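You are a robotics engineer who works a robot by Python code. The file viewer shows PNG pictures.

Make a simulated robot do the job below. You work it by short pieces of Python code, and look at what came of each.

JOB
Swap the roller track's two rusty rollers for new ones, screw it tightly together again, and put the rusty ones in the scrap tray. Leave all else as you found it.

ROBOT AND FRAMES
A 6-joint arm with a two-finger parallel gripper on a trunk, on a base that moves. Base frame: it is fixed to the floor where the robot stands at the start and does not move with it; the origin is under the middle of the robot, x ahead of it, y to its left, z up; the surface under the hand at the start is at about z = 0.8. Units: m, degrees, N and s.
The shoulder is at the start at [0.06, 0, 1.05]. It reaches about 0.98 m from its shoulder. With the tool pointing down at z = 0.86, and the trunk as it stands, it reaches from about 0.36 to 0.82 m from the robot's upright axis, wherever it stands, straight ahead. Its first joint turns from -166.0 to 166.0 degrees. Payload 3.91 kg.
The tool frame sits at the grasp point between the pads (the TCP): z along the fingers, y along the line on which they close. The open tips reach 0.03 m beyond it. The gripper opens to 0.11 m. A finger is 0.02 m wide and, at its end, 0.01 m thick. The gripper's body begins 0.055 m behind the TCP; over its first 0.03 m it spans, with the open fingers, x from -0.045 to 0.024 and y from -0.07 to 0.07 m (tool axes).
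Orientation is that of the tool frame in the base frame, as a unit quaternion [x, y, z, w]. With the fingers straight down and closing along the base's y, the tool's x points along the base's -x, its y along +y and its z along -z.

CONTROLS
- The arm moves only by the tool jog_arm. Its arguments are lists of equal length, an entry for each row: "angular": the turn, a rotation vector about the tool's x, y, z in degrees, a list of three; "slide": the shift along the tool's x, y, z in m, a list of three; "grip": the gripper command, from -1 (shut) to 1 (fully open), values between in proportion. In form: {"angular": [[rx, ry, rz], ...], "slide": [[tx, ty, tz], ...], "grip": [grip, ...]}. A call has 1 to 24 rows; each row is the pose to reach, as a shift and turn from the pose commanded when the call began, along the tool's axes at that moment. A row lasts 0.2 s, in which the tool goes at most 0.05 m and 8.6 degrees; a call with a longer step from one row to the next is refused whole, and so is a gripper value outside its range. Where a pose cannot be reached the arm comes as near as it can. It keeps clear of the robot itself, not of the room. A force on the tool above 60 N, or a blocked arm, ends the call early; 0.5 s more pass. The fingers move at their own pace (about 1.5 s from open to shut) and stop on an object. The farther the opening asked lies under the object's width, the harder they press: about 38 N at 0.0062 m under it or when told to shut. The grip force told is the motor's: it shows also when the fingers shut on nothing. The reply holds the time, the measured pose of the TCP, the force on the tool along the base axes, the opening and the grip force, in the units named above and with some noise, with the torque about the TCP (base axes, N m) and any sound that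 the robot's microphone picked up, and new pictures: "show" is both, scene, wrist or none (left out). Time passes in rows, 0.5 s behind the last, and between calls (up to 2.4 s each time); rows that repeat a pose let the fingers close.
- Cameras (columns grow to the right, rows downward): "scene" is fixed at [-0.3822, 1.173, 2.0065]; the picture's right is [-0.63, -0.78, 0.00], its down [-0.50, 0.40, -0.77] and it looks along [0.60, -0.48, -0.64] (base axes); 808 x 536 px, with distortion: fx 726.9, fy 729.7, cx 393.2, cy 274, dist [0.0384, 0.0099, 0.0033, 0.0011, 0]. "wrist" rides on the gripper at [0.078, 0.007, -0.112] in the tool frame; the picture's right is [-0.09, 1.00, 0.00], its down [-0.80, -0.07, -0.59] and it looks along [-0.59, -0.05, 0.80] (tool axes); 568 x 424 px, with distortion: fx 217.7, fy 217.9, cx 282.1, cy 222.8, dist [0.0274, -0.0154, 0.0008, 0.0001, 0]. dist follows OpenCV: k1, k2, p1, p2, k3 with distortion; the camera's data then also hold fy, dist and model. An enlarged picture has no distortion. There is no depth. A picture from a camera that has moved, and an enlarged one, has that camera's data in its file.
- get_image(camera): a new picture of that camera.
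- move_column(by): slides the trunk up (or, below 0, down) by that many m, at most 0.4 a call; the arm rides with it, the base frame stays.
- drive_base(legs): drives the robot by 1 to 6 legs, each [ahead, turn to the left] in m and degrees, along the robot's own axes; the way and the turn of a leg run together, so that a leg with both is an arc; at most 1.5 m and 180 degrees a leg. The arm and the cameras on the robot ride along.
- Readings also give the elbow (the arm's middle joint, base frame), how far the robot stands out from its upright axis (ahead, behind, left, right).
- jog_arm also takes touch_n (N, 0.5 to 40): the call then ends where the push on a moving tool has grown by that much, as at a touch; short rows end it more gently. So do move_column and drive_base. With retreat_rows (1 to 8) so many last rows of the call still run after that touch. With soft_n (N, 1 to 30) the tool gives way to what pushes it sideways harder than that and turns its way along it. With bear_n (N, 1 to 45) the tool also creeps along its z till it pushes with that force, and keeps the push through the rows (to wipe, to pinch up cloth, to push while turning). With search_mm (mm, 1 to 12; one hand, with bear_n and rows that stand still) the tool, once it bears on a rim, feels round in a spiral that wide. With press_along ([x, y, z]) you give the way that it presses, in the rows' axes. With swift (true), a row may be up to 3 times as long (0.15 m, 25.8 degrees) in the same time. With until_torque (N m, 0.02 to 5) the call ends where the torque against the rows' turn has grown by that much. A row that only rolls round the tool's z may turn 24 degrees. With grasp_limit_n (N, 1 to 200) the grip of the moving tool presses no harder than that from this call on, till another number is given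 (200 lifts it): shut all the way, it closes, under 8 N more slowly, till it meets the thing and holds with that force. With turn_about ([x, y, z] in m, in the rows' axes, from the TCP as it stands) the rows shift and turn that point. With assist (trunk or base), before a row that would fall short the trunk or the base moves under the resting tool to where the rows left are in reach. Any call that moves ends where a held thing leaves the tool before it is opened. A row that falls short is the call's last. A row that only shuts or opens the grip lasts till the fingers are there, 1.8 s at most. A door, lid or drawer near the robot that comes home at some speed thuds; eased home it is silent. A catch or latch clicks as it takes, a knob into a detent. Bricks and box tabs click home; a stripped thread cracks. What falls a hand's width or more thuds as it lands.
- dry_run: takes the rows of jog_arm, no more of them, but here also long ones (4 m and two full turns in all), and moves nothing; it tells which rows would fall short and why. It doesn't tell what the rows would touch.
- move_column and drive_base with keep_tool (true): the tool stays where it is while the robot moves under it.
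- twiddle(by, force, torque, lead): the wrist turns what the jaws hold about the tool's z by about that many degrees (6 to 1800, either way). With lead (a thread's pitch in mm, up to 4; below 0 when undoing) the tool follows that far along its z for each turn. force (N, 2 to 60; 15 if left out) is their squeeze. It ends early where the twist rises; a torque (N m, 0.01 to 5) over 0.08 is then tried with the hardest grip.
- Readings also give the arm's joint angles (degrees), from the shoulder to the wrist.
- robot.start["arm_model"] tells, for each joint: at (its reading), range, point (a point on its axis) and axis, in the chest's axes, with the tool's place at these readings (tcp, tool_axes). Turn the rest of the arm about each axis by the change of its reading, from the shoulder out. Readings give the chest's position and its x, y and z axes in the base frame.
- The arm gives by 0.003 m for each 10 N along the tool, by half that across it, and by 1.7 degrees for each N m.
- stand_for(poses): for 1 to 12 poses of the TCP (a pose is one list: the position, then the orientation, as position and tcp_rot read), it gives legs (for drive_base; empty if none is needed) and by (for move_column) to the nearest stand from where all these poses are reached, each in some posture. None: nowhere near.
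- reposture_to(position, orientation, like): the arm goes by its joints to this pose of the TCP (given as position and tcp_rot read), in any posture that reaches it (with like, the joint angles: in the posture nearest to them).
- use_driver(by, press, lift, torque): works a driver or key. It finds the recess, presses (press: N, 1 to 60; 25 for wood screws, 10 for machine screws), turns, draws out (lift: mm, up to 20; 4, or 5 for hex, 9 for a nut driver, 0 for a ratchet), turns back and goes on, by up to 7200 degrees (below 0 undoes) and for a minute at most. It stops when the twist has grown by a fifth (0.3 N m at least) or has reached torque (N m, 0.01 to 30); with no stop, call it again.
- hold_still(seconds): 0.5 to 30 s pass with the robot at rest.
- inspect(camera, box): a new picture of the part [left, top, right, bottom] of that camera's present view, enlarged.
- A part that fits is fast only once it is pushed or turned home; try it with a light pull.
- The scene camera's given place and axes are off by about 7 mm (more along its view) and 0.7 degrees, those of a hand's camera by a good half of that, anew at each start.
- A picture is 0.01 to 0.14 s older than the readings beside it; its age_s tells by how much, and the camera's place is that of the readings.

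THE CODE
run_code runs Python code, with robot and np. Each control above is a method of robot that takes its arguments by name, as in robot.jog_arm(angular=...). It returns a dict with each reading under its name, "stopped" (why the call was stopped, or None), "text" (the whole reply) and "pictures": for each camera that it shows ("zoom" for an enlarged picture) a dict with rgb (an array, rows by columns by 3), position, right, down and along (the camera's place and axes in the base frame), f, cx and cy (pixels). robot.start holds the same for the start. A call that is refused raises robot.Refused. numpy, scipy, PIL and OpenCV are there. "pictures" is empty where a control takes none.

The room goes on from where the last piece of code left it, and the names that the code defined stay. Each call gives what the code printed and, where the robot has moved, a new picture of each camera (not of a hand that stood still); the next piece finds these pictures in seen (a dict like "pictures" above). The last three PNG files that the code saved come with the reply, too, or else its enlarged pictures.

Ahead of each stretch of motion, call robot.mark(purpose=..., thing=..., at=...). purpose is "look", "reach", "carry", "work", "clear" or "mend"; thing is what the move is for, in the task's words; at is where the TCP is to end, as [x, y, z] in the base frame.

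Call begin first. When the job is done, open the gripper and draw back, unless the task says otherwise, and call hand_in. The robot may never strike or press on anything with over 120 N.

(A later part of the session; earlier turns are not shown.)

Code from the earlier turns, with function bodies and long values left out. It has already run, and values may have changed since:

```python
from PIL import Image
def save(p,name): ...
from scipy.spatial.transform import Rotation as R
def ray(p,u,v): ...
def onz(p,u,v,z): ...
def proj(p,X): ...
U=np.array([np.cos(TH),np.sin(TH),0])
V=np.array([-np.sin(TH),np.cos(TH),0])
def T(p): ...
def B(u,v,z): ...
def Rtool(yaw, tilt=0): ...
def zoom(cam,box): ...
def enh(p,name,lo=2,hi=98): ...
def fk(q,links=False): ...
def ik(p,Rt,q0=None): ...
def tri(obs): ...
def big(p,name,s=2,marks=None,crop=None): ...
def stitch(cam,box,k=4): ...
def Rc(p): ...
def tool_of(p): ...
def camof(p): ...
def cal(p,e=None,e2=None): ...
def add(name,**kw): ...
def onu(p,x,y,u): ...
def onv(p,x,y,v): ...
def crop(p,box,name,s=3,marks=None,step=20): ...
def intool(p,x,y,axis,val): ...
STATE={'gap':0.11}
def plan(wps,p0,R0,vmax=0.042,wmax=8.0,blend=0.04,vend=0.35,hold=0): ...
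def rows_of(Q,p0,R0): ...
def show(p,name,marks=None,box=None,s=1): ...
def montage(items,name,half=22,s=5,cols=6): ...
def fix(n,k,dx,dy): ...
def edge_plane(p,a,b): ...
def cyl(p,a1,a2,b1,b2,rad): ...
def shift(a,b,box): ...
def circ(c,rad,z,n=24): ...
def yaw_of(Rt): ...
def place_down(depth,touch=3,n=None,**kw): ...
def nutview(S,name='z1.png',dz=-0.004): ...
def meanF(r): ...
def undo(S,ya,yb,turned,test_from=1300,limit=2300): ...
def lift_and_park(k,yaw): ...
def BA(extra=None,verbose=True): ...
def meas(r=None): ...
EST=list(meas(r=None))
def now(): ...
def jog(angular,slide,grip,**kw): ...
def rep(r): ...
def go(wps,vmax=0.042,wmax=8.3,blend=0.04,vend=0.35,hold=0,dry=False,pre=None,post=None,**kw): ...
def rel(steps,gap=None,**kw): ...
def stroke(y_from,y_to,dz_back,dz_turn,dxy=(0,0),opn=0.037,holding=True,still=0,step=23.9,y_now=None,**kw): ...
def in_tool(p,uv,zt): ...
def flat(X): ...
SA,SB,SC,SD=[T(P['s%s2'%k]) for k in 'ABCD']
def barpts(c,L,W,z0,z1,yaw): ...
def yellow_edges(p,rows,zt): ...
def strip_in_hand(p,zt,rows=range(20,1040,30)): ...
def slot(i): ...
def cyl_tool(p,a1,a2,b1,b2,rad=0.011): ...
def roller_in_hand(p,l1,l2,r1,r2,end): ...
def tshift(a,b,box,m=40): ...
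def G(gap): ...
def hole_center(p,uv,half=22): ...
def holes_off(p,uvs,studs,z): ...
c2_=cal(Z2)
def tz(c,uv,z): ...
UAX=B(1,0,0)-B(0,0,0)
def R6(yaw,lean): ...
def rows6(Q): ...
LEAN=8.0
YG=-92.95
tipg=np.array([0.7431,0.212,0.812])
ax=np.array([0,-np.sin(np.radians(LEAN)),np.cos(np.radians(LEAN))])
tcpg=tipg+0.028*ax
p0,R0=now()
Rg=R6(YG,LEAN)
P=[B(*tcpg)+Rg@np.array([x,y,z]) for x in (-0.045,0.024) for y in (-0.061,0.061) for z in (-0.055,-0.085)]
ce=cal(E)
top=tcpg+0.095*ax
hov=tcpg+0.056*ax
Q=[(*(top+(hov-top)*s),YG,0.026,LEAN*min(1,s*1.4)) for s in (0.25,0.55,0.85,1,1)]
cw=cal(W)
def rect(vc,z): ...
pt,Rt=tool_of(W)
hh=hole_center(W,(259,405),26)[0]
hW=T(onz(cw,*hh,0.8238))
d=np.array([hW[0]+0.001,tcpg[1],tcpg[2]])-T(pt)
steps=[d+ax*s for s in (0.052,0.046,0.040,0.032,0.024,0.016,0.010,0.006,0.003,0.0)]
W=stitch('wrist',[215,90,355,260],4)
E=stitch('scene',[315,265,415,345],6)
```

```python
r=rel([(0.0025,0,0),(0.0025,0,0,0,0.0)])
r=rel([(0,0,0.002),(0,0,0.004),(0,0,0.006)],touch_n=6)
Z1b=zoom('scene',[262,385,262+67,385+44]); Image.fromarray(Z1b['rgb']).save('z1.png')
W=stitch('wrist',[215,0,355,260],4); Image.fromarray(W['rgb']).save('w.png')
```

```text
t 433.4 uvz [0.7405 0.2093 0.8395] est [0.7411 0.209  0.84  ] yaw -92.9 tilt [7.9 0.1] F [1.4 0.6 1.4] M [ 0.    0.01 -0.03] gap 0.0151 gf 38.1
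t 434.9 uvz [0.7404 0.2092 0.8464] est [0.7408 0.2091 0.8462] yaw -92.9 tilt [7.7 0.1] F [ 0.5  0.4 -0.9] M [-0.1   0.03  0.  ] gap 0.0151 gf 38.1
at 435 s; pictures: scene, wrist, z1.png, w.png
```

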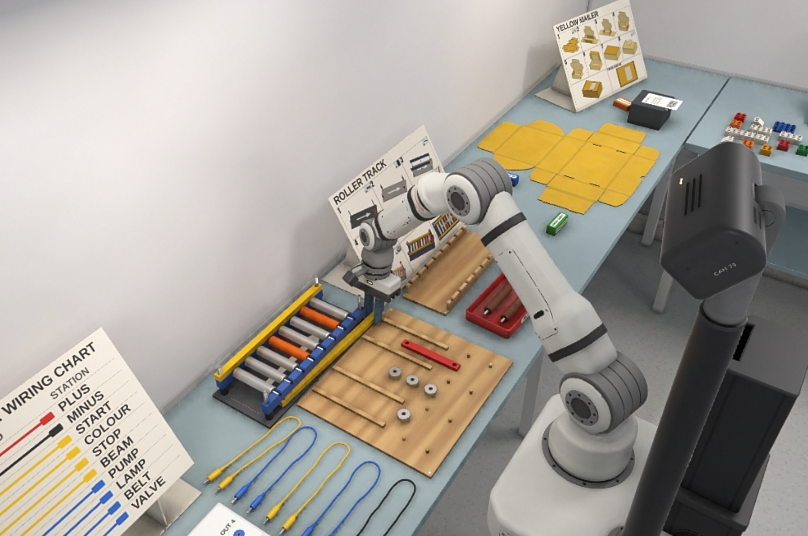

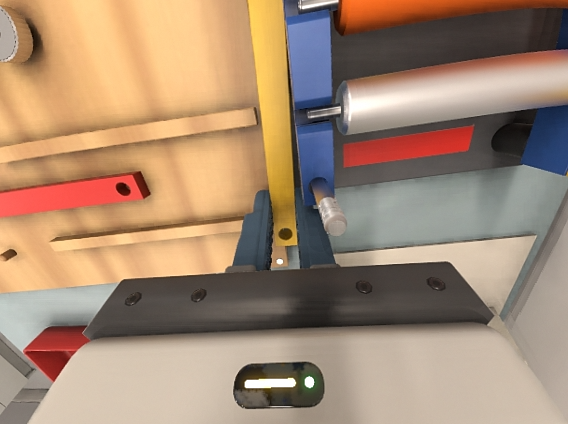

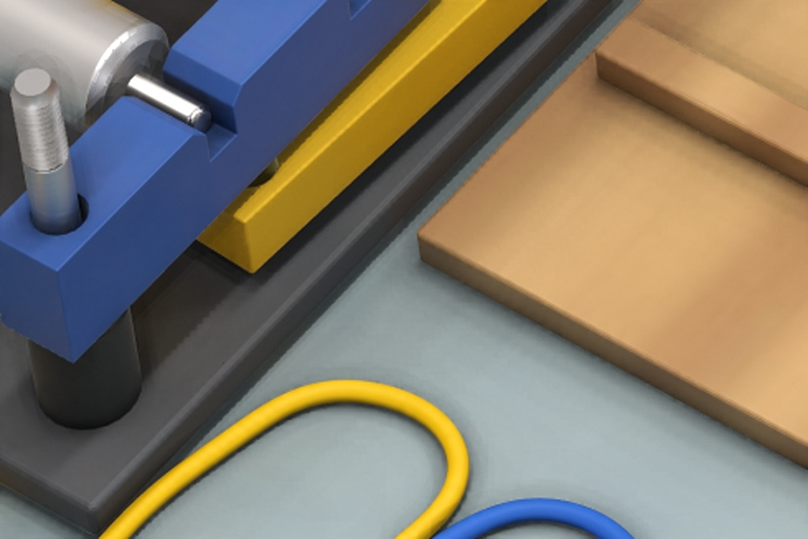

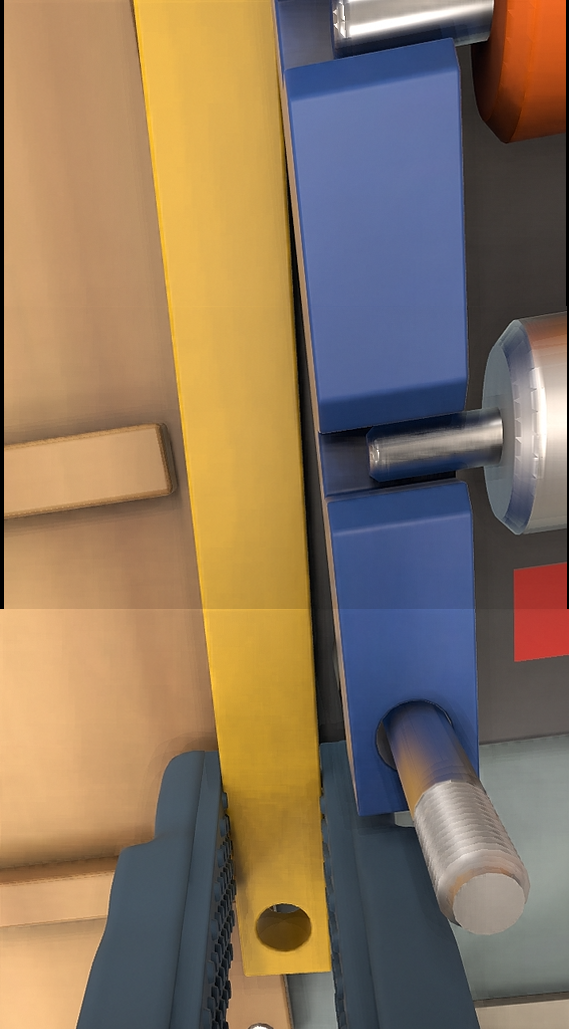

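```python
r=rel([(-0.0003,0,0,0.7),(-0.0006,0,0,1.7),(-0.001,0,0,2.7),(-0.001,0,0.001,3.4),(-0.001,0,0.003,3.4),(-0.002,0,0.006,3.4),(-0.004,0,0.010,3.4)],touch_n=4)
Z1b=zoom('scene',[262,385,262+67,385+44]); Image.fromarray(Z1b['rgb']).save('z1.png')
E=stitch('scene',[265,295,400,425],6); Image.fromarray(E['rgb']).save('cur.png')
```

```text
t 437.4 uvz [0.7376 0.2094 0.8564] est [0.7371 0.2092 0.8562] yaw -89.5 tilt [8.1 0. ] F [ 0.  -0.3  0. ] M [-0.06  0.03 -0.01] gap 0.0151 gf 38.1
at 437 s; pictures: scene, wrist, z1.png, cur.png
```

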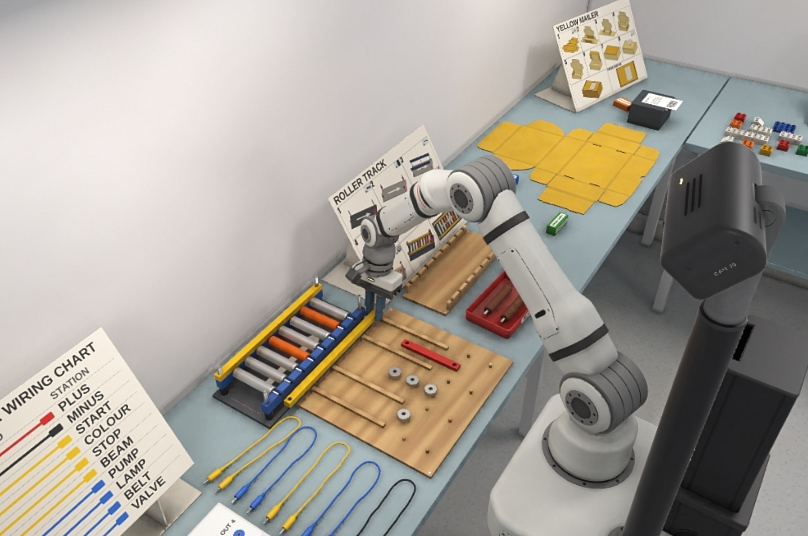

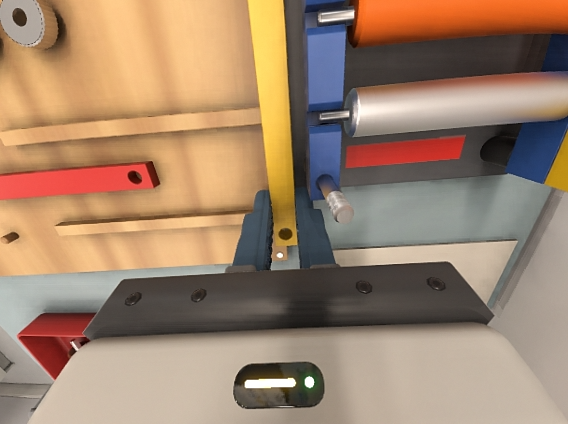

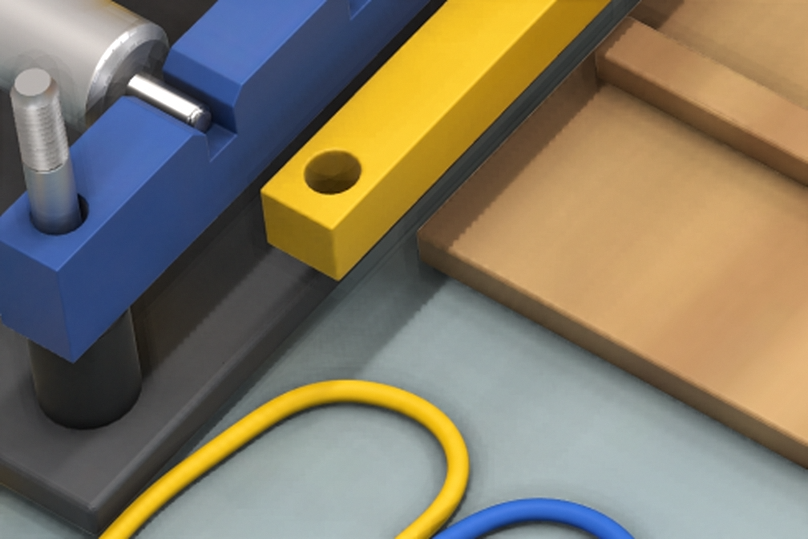

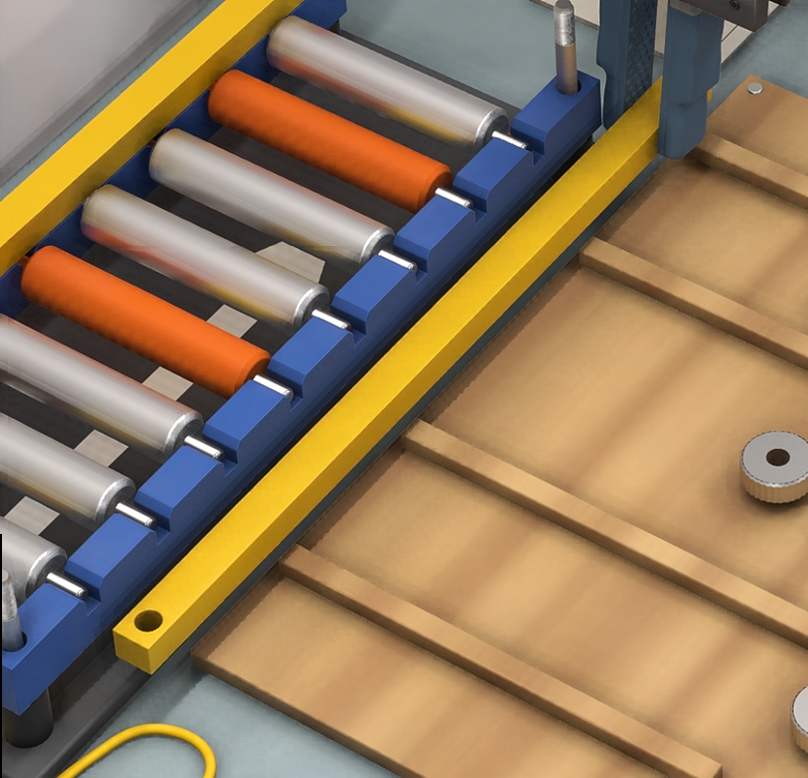

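```python
robot.mark(purpose='carry',thing='near yellow strip',at=B(0.7615,0.252,0.889).tolist())
path=[(-0.005,0.001,0.002),(-0.016,0.006,0.004),(-0.029,0.015,0.006),(-0.040,0.025,0.011),(-0.046,0.034,0.022),(-0.047,0.040,0.036),(-0.047,0.0425,0.051),(-0.047,0.0425,0.066),(-0.046,0.0425,0.078),(-0.045,0.0425,0.085),(-0.045,0.0425,0.087)]
r=rel(path)
E=stitch('scene',[250,260,400,420],6); Image.fromarray(E['rgb']).save('cur.png')
W=stitch('wrist',[215,0,355,260],4); Image.fromarray(W['rgb']).save('w.png')
```

```text
t 439.8 uvz [0.6917 0.2517 0.9421] est [0.6919 0.2517 0.9426] yaw -89.6 tilt [8.2 0. ] F [-0.3 -0.3 -0.6] M [-0.09  0.01 -0.01] gap 0.0151 gf 38.1
at 440 s; pictures: scene, wrist, cur.png, w.png
```

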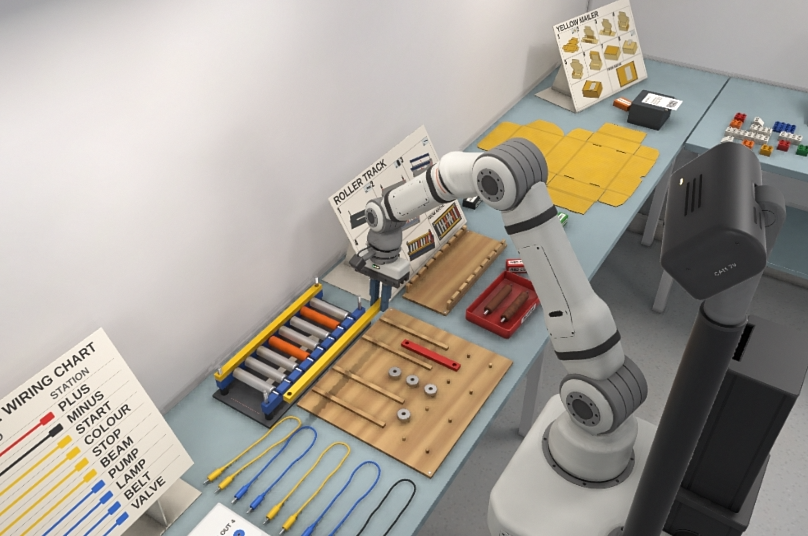

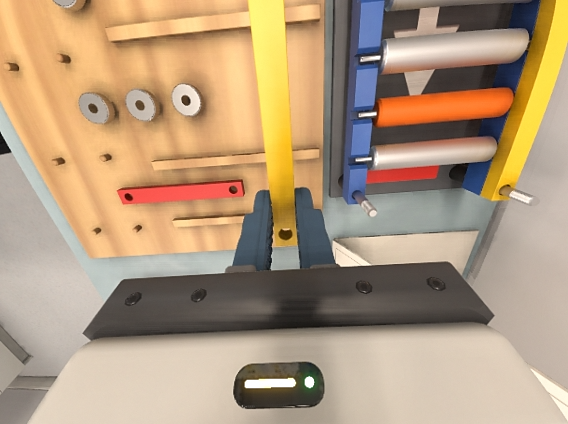

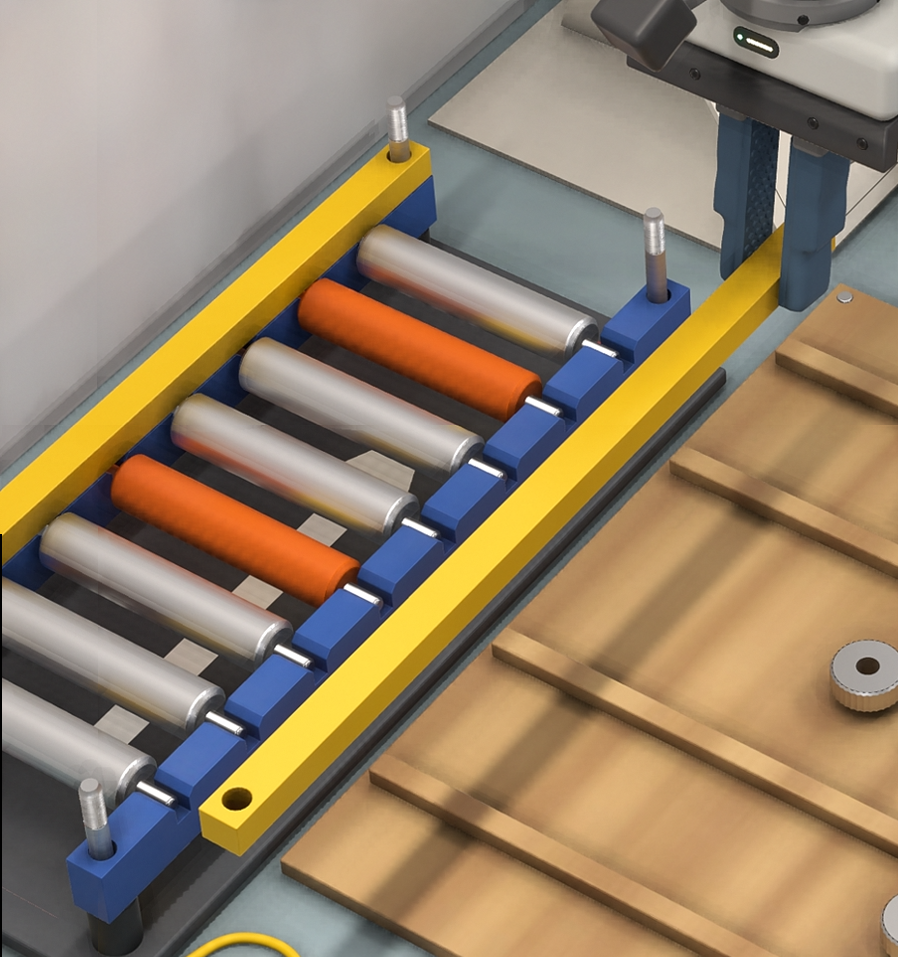

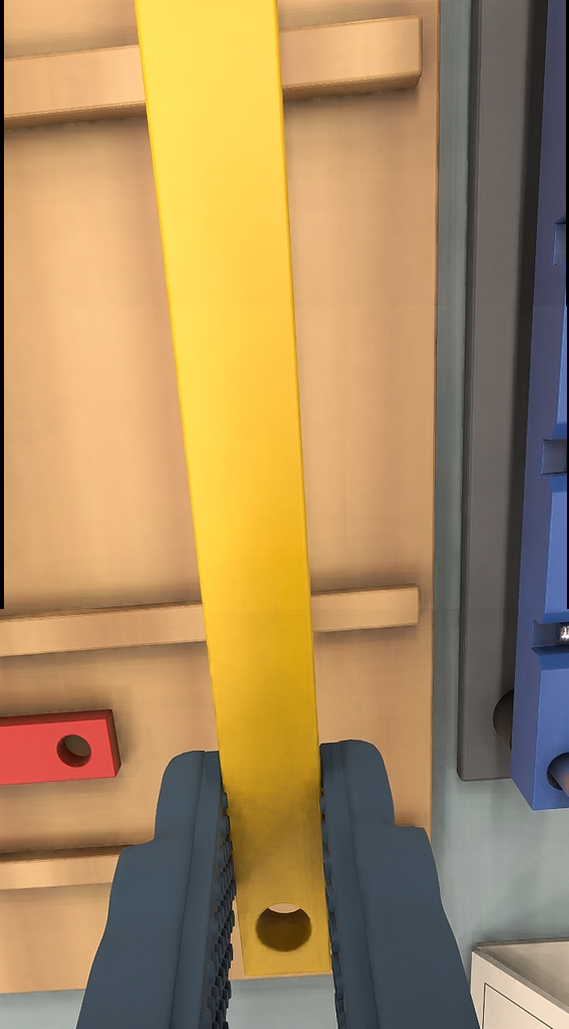

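```python
def left_hole(E,uv,RH):
    ce=cal(E); h=hole_center(E,uv)[0]
    zs=np.linspace(RH[2]-0.03,RH[2]+0.03,601); P=np.array([T(onz(ce,*h,z)) for z in zs]); d=np.linalg.norm(P-RH,axis=1)
    return P[np.argmin(np.abs(d-0.3295))]
def right_hole(W,uv=(283,927)):
    cw=cal(W); h=hole_center(W,uv,34)[0]; pt,Rt=tool_of(W)
    return T(onz(cw,*h,T(pt)[2]-0.0162)),T(pt),h
RH,pt,h=right_hole(W); print(RH,pt,h)
print(left_hole(E,(237,798),np.array([0.6935,0.2346,0.9264])), left_hole(E,(237,798),RH))
print('studs in this scene picture',T(onz(cal(E),91,787,SB[2])),T(onz(cal(E),653,214,SD[2])),SB,SD)
```

```text
[0.6916 0.2333 0.9254] [0.6917 0.2519 0.9416] [283.2192 929.1671]
[0.6915 0.5641 0.9267] [0.6927 0.5629 0.9247]
studs in this scene picture [0.7582 0.5647 0.8911] [0.7619 0.2356 0.9007] [0.7594 0.5643 0.8911] [0.7623 0.2346 0.9007]
at 440 s; pictures: none, as the robot has not moved
```

```python
path=[(0.008,0,0,0.05),(0.026,0.0003,0,0.15),(0.046,0.0006,0,0.28),(0.062,0.0008,-0.001,0.37),(0.0685,0.0008,-0.004,0.4),(0.0698,0.0008,-0.007,0.4),(0.0698,0.0008,-0.007,0.4)]
r=rel(path)
E=stitch('scene',[240,260,390,410],6); Image.fromarray(E['rgb']).save('cur.png')
W=stitch('wrist',[215,0,355,260],4)
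RH,pt,h=right_hole(W); print(RH,pt,h)
Z=zoom('wrist',[255,205,255+63,205+47]); Image.fromarray(Z['rgb']).save('w.png')
```

```text
t 441.4 uvz [0.7632 0.2523 0.9358] est [0.7624 0.2524 0.9357] yaw -89.0 tilt [ 8.  -0.1] F [-0.3  0.2 -0.5] M [-0.1   0.   -0.01] gap 0.0151 gf 38.1
[0.7631 0.2343 0.9188] [0.7631 0.2529 0.935 ] [283.2634 928.9612]
at 441 s; pictures: scene, wrist, cur.png, w.png
```

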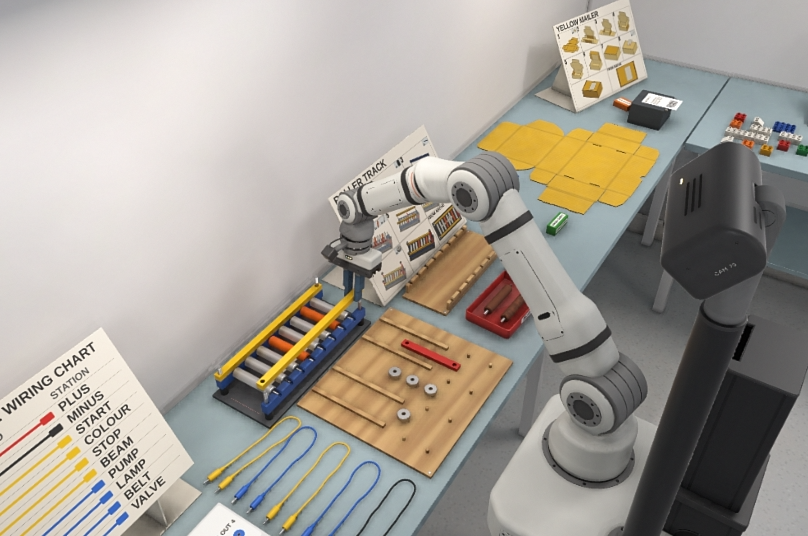

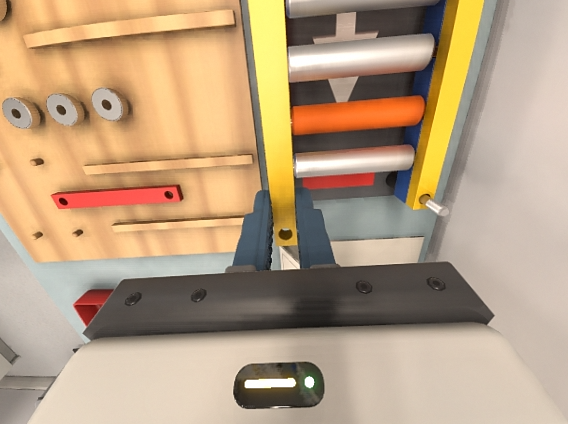

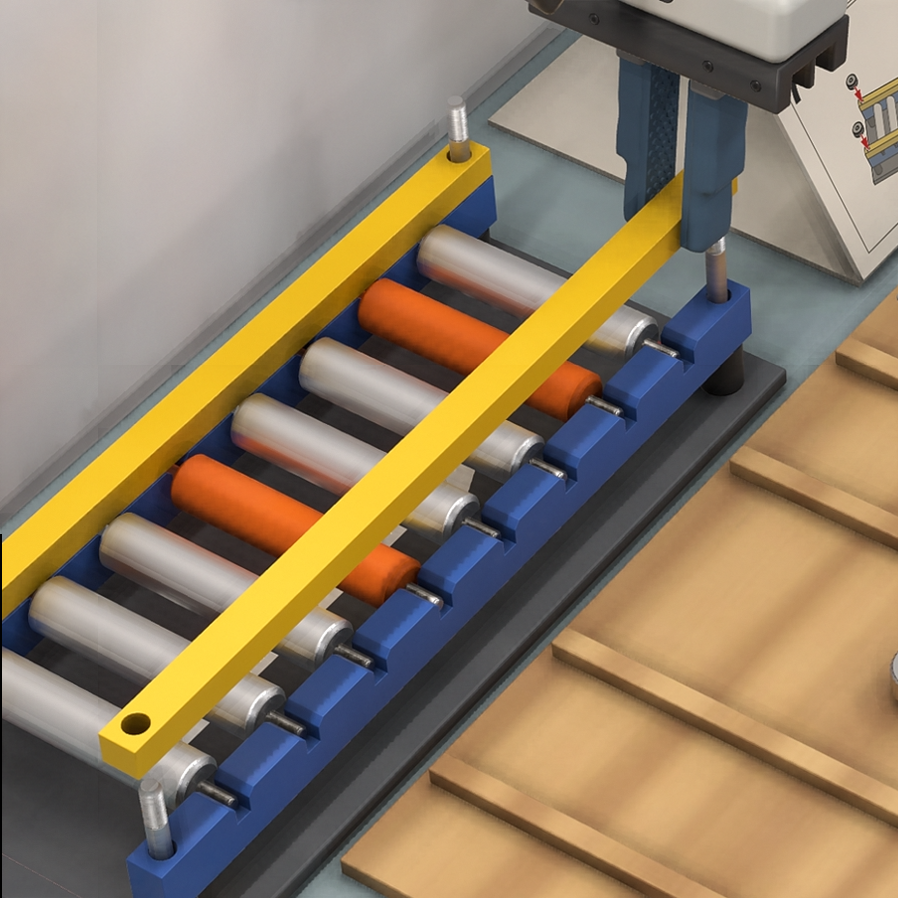

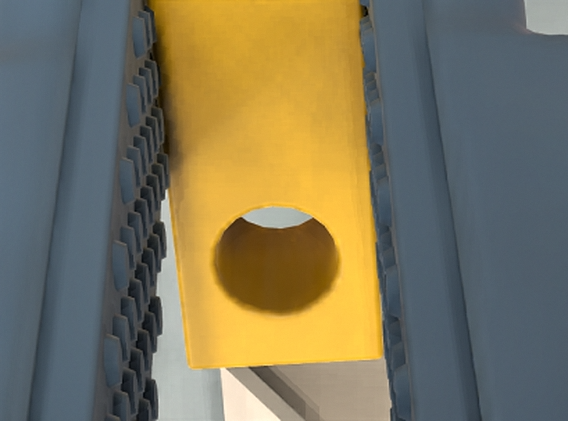

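```python
Za=zoom('scene',[245,372,245+67,372+44]); Zb=zoom('scene',[330,275,330+67,275+44])
ca,cb=cal(Za),cal(Zb)
zt=0.9192
def stripmarks(RHp,LHp):
    e=(LHp-RHp)/np.linalg.norm(LHp-RHp); n=np.array([e[1],-e[0],0]); out=[]
    for H,s in ((RHp,-1),(LHp,1)):
        for k in (-1,1):
            for dz in (0,-0.014): out.append(B(*(H+s*0.010*e+k*0.008*n+[0,0,dz])))
        out.append(B(*H))
    return np.array(out)
Bs=np.array([0.7582,0.5647,zt]); Ds=np.array([0.7619,0.2356,zt])
M=np.vstack([stripmarks(Ds,Bs),[B(Bs[0],Bs[1],SB[2]),B(Ds[0],Ds[1],SD[2])]])
show(ca,'z1.png',M); show(cb,'z2.png',M)
print('left hole',left_hole(E,(135,723),np.array([0.7625,0.235,zt])), T(onz(cal(E),*hole_center(E,(135,723))[0],zt)))
Wf=stitch('wrist',[200,120,460,250],4); show(cal(Wf),'w.png',np.array([B(*SC),B(0.7304,0.2736,0.8177),B(0.7313,0.1911,0.8177),B(0.732,0.1988,0.8177),B(SC[0],SC[1],0.873)]))
```

```text
Traceback (most recent call last):
  File "code130", line 12, in <module>
    M=np.vstack([stripmarks(Ds,Bs),[B(Bs[0],Bs[1],SB[2]),B(Ds[0],Ds[1],SD[2])]])
                 ~~~~~~~~~~^^^^^^^
  File "code130", line 8, in stripmarks
    for dz in (0,-0.014): out.append(B(*(H+s*0.010*e+k*0.008*n+[0,0,dz])))
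                                     ~^^^^^^^^^^^^^^^^^^^^^^^^^^^^^^^^^^^
  File "code5", line 5, in B
    def B(u,v,z): return u*U+v*V+z*Z
                                 ~^~
TypeError: unsupported operand type(s) for *: 'float' and 'dict'
at 441 s; pictures: 990_zoom.png, 991_zoom.png
```

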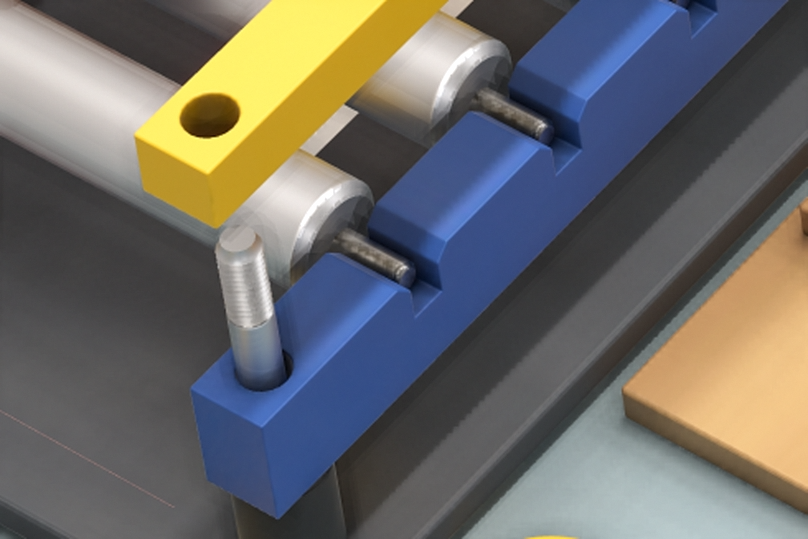

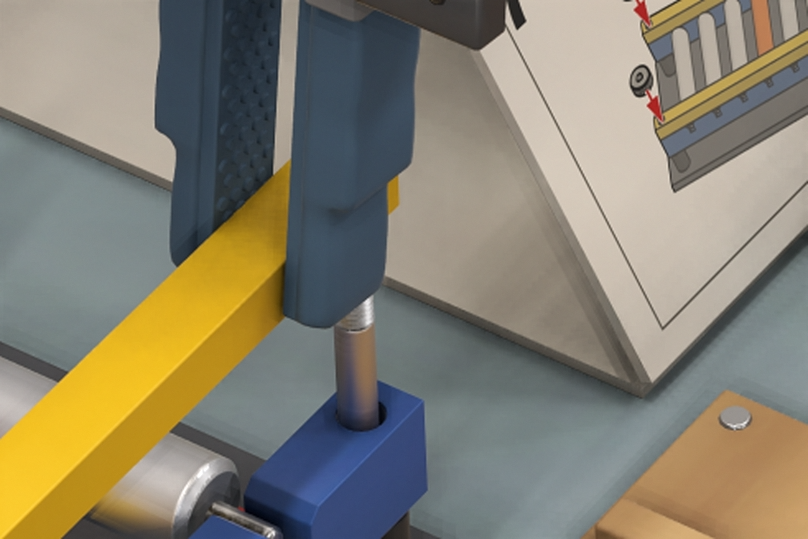

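```python
Z=np.array([0,0,1.0]); print(U,V,B(1,0,0))
MK=np.vstack([stripmarks(Ds,Bs),[B(Bs[0],Bs[1],SB[2]),B(Ds[0],Ds[1],SD[2])]])
show(ca,'z1.png',MK); show(cb,'z2.png',MK)
print('left hole',left_hole(E,(135,723),np.array([0.7625,0.235,zt])), T(onz(cal(E),*hole_center(E,(135,723))[0],zt)))
print('stud B',T(onz(ca,238,239,SB[2])),'left hole',T(onz(ca,210,115,zt)),'right near bottom corner',T(onz(cb,398,207,zt-0.014)))
Wf=stitch('wrist',[200,120,460,250],4); show(cal(Wf),'w.png',np.array([B(*SC),B(0.7304,0.2736,0.8177),B(0.7313,0.1911,0.8177),B(0.732,0.1988,0.8177),B(SC[0],SC[1],0.873)]))
```

```text
[0.9511 0.309  0.    ] [-0.309   0.9511  0.    ] [0.9511 0.309  0.    ]
left hole [0.7605 0.5645 0.9209] [0.7617 0.5635 0.9192]
stud B [0.7591 0.5644 0.8911] left hole [0.7616 0.5635 0.9192] right near bottom corner [0.7584 0.2245 0.9052]
at 441 s; pictures: z1.png, z2.png, w.png
```

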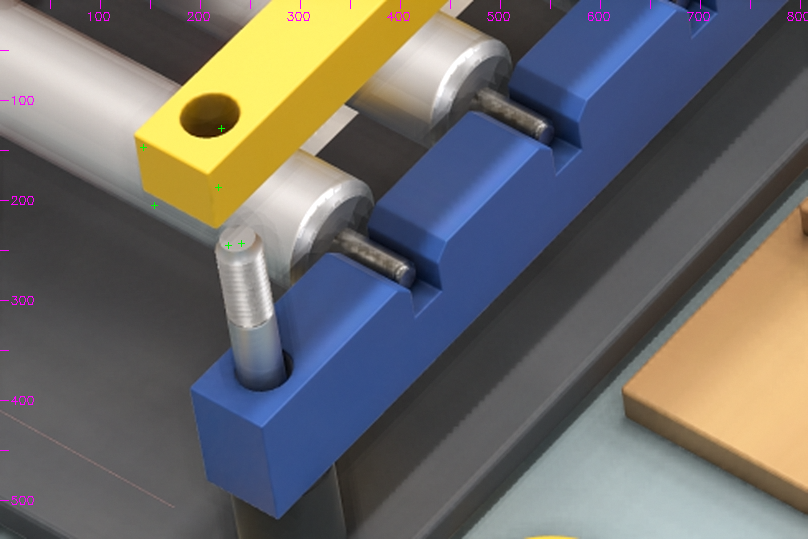

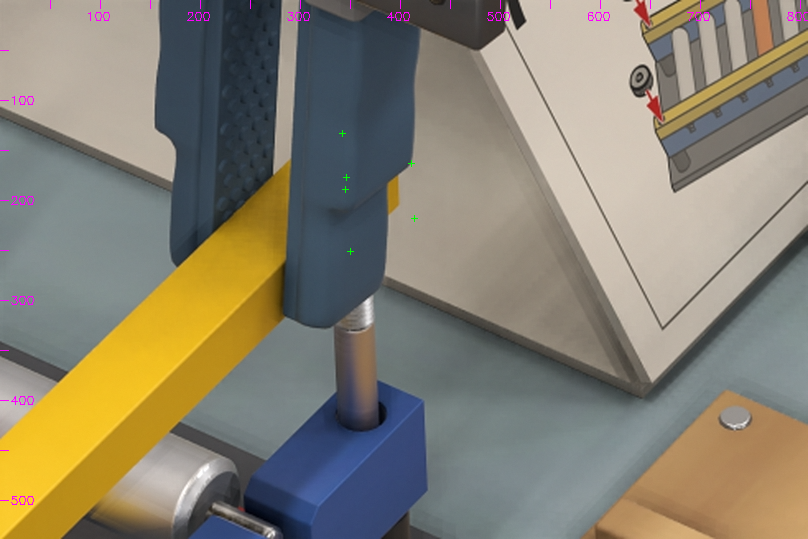

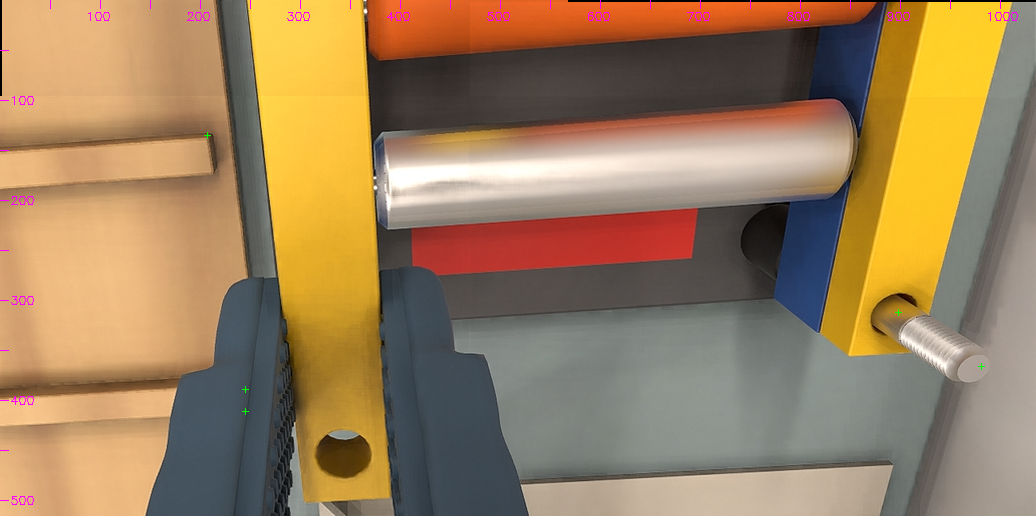

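```python
cc=(-0.0028,-0.0002)
r=rel([(*cc,-0.001,-0.15)]+[(*cc,-z,-0.15) for z in (0.003,0.005,0.007,0.009,0.011,0.0125)],touch_n=4)
Za=zoom('scene',[245,372,245+67,372+44]); Zb=zoom('scene',[330,275,330+67,275+44]); ca,cb=cal(Za),cal(Zb)
zt=T(EST[0])[2]-0.016
Bs=np.array([0.7591,0.5644,zt]); Ds=np.array([0.7619,0.2356,zt])
MK=np.vstack([stripmarks(Ds,Bs),[B(Bs[0],Bs[1],SB[2]),B(Ds[0],Ds[1],SD[2])]])
show(ca,'z1.png',MK); show(cb,'z2.png',MK)
Zw=zoom('wrist',[255,205,255+63,205+47]); Image.fromarray(Zw['rgb']).save('w.png')
```

```text
t 443.2 uvz [0.7599 0.2523 0.9293] est [0.7599 0.2523 0.9293] yaw -89.0 tilt [ 8.  -0.1] F [-0.5 -0.3  1.1] M [-0.13  0.02 -0.02] gap 0.0151 gf 37.7 STOP stopped in row 6: the force on the tool changed by as much as was aske
at 443 s; pictures: scene, wrist, z1.png, z2.png, w.png
```

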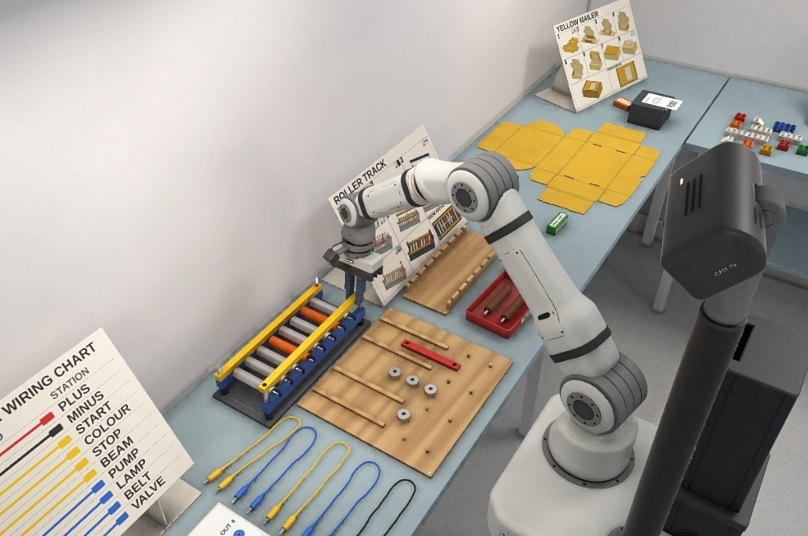

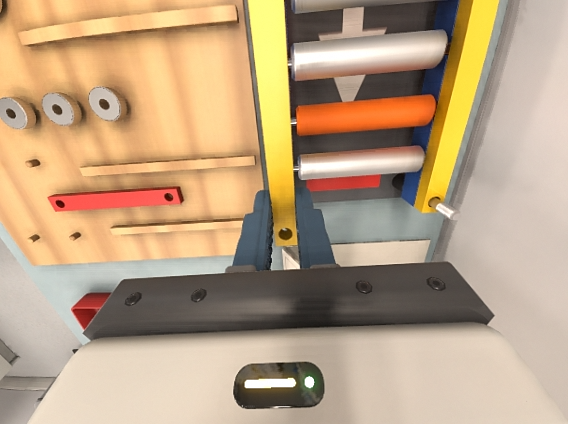

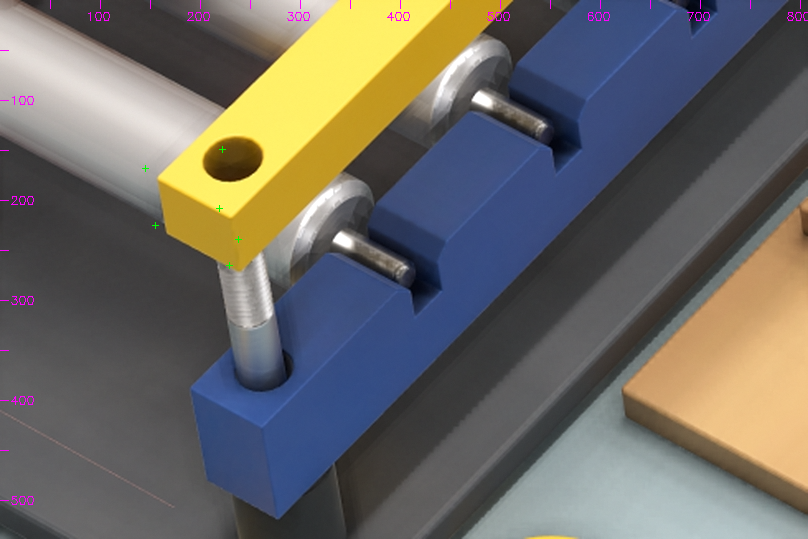

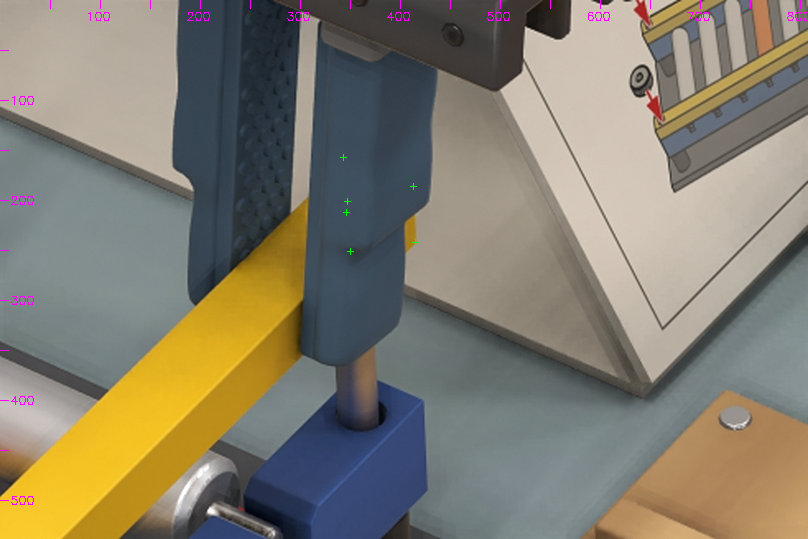

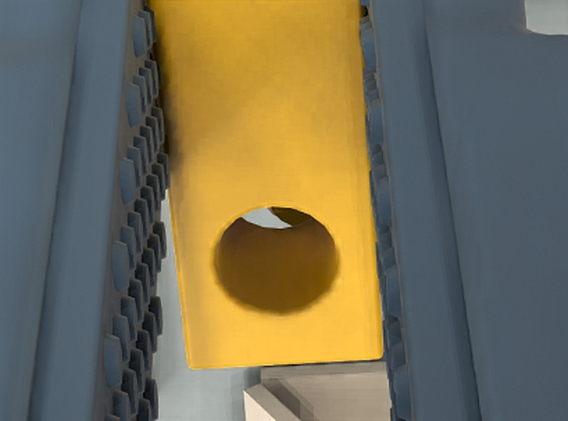

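```python
cc=(0.0019,-0.0017)
r=rel([(0.0008,-0.0008,0.0008,-0.15),(*cc,0.0005,-0.3)]+[(*cc,-z,-0.3) for z in (0.001,0.003,0.005,0.007)],touch_n=4)
def look_near():
    global Za,Zb,Zw
    Za=zoom('scene',[245,372,245+67,372+44]); Zb=zoom('scene',[330,275,330+67,275+44]); ca,cb=cal(Za),cal(Zb)
    zt=T(EST[0])[2]-0.0155
    Bs=np.array([0.7591,0.5644,zt]); Ds=np.array([0.7619,0.2356,zt])
    MK=np.vstack([stripmarks(Ds,Bs),[B(Bs[0],Bs[1],SB[2]),B(Ds[0],Ds[1],SD[2])]])
    show(ca,'z1.png',MK); show(cb,'z2.png',MK)
    Zw=zoom('wrist',[255,205,255+63,205+47]); Image.fromarray(Zw['rgb']).save('w.png')
look_near()
```

```text
t 444.8 uvz [0.7615 0.2495 0.9212] est [0.7617 0.2503 0.9219] yaw -89.6 tilt [ 7.8 -0.2] F [ 0.3  0.  -1.5] M [-0.06 -0.01  0.  ] gap 0.0151 gf 37.6
at 445 s; pictures: scene, wrist, z1.png, z2.png, w.png
```

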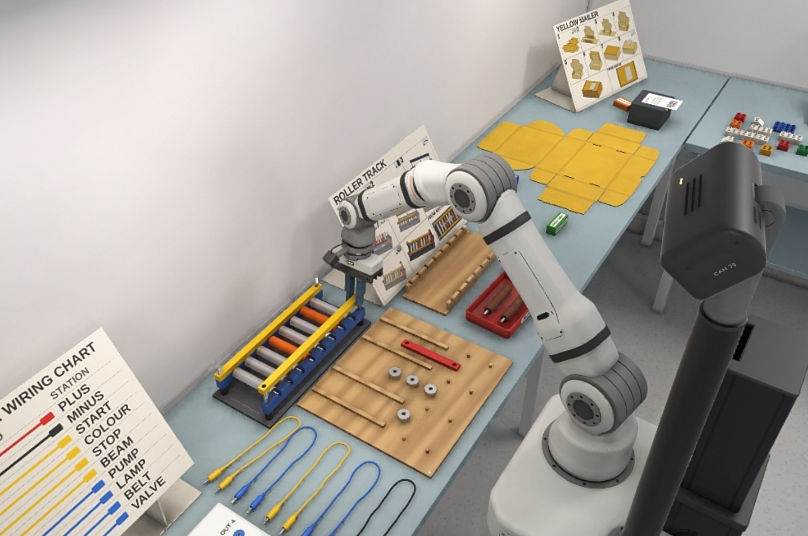

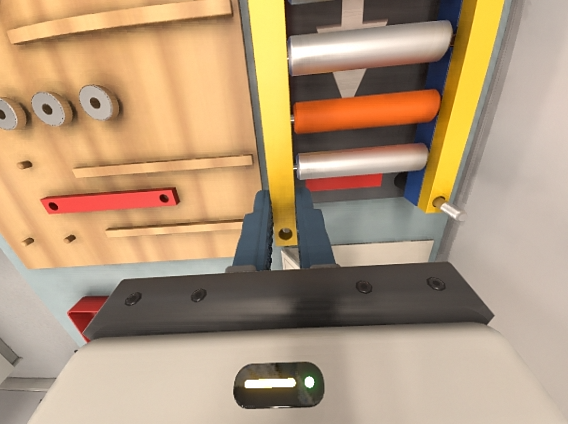

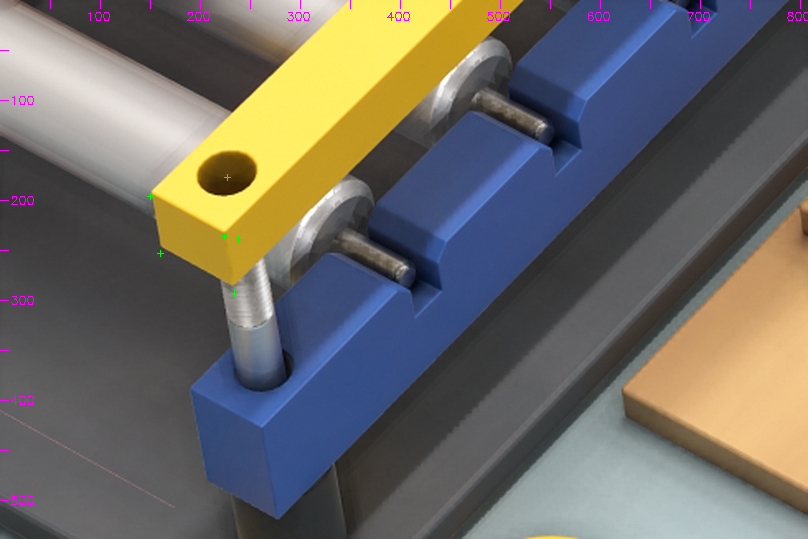

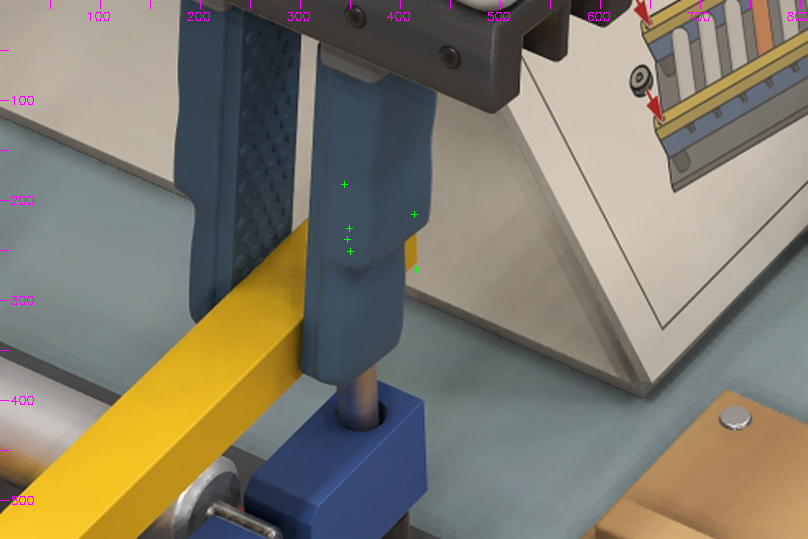

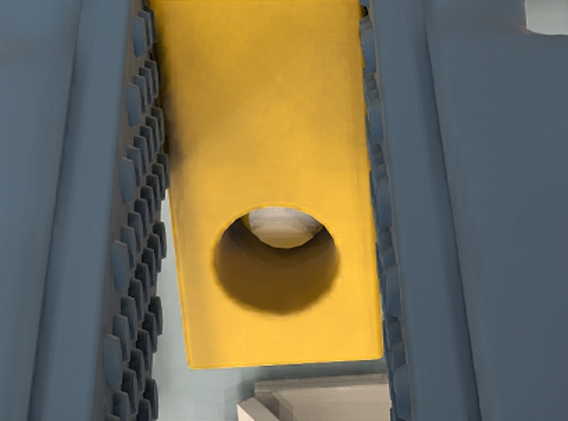

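```python
r=rel([(0.0003,0,-z,0.04) for z in (0.002,0.004,0.006,0.009,0.012)],touch_n=4)
look_near()
```

```text
t 446.3 uvz [0.7612 0.2513 0.9102] est [0.7618 0.2506 0.91  ] yaw -89.5 tilt [ 7.7 -0.2] F [ 1.7 -1.7  0.7] M [-0.18 -0.05  0.01] gap 0.0151 gf 38.4
at 446 s; pictures: scene, wrist, z1.png, z2.png, w.png
```

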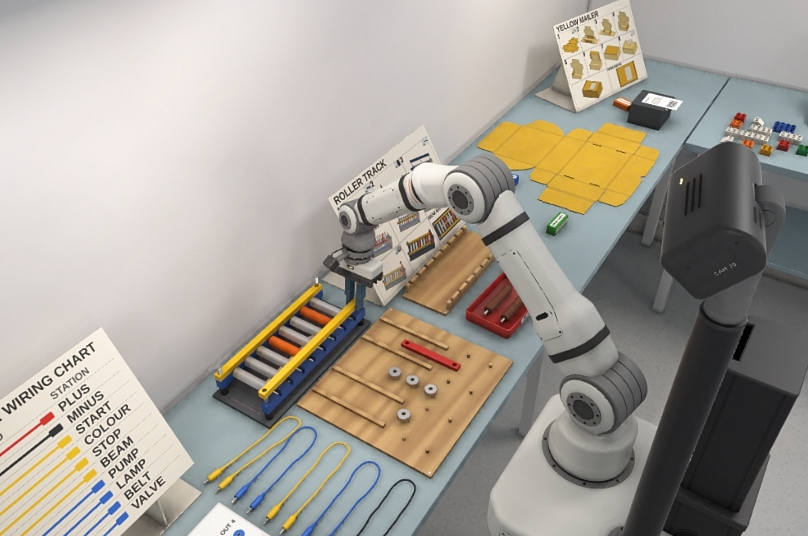

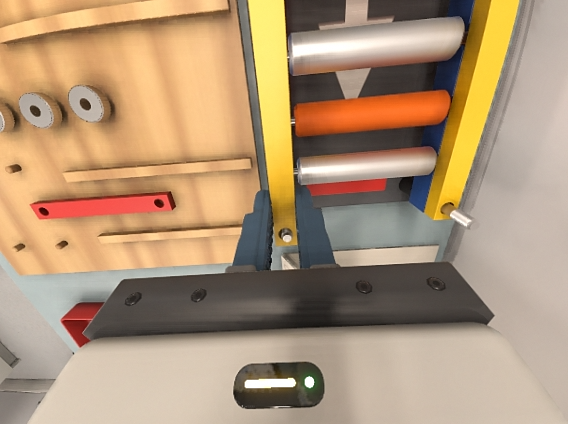

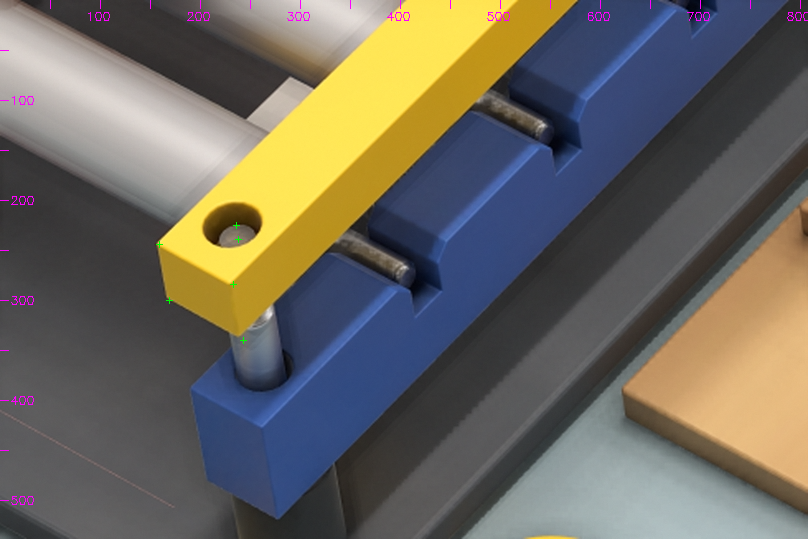

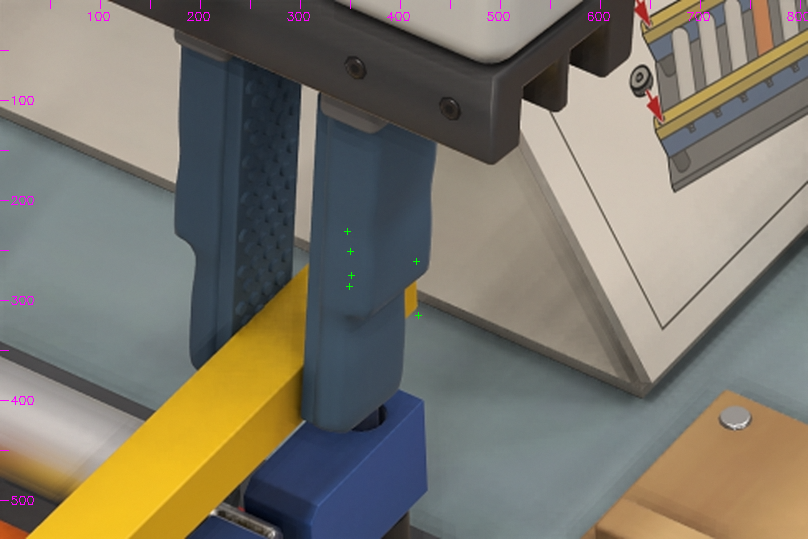

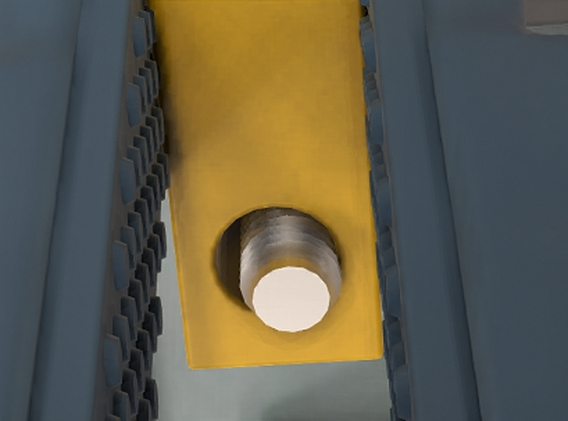

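```python
r=rel([(0.0008,-0.0005,-z,0.18) for z in (0.002,0.006,0.010,0.014,0.017,0.019,0.021,0.023,0.025)],touch_n=5)
E=stitch('scene',[240,270,390,420],6); Image.fromarray(E['rgb']).save('cur.png')
```

```text
t 447.3 uvz [0.7615 0.2514 0.9103] est [0.7615 0.2514 0.9103] yaw -89.5 tilt [ 7.7 -0.2] F [0.2 0.2 1.7] M [-0.14  0.   -0.01] gap 0.0151 gf 38.5 STOP stopped in row 3: the force on the tool changed by as much as was aske
at 447 s; pictures: scene, wrist, cur.png
```

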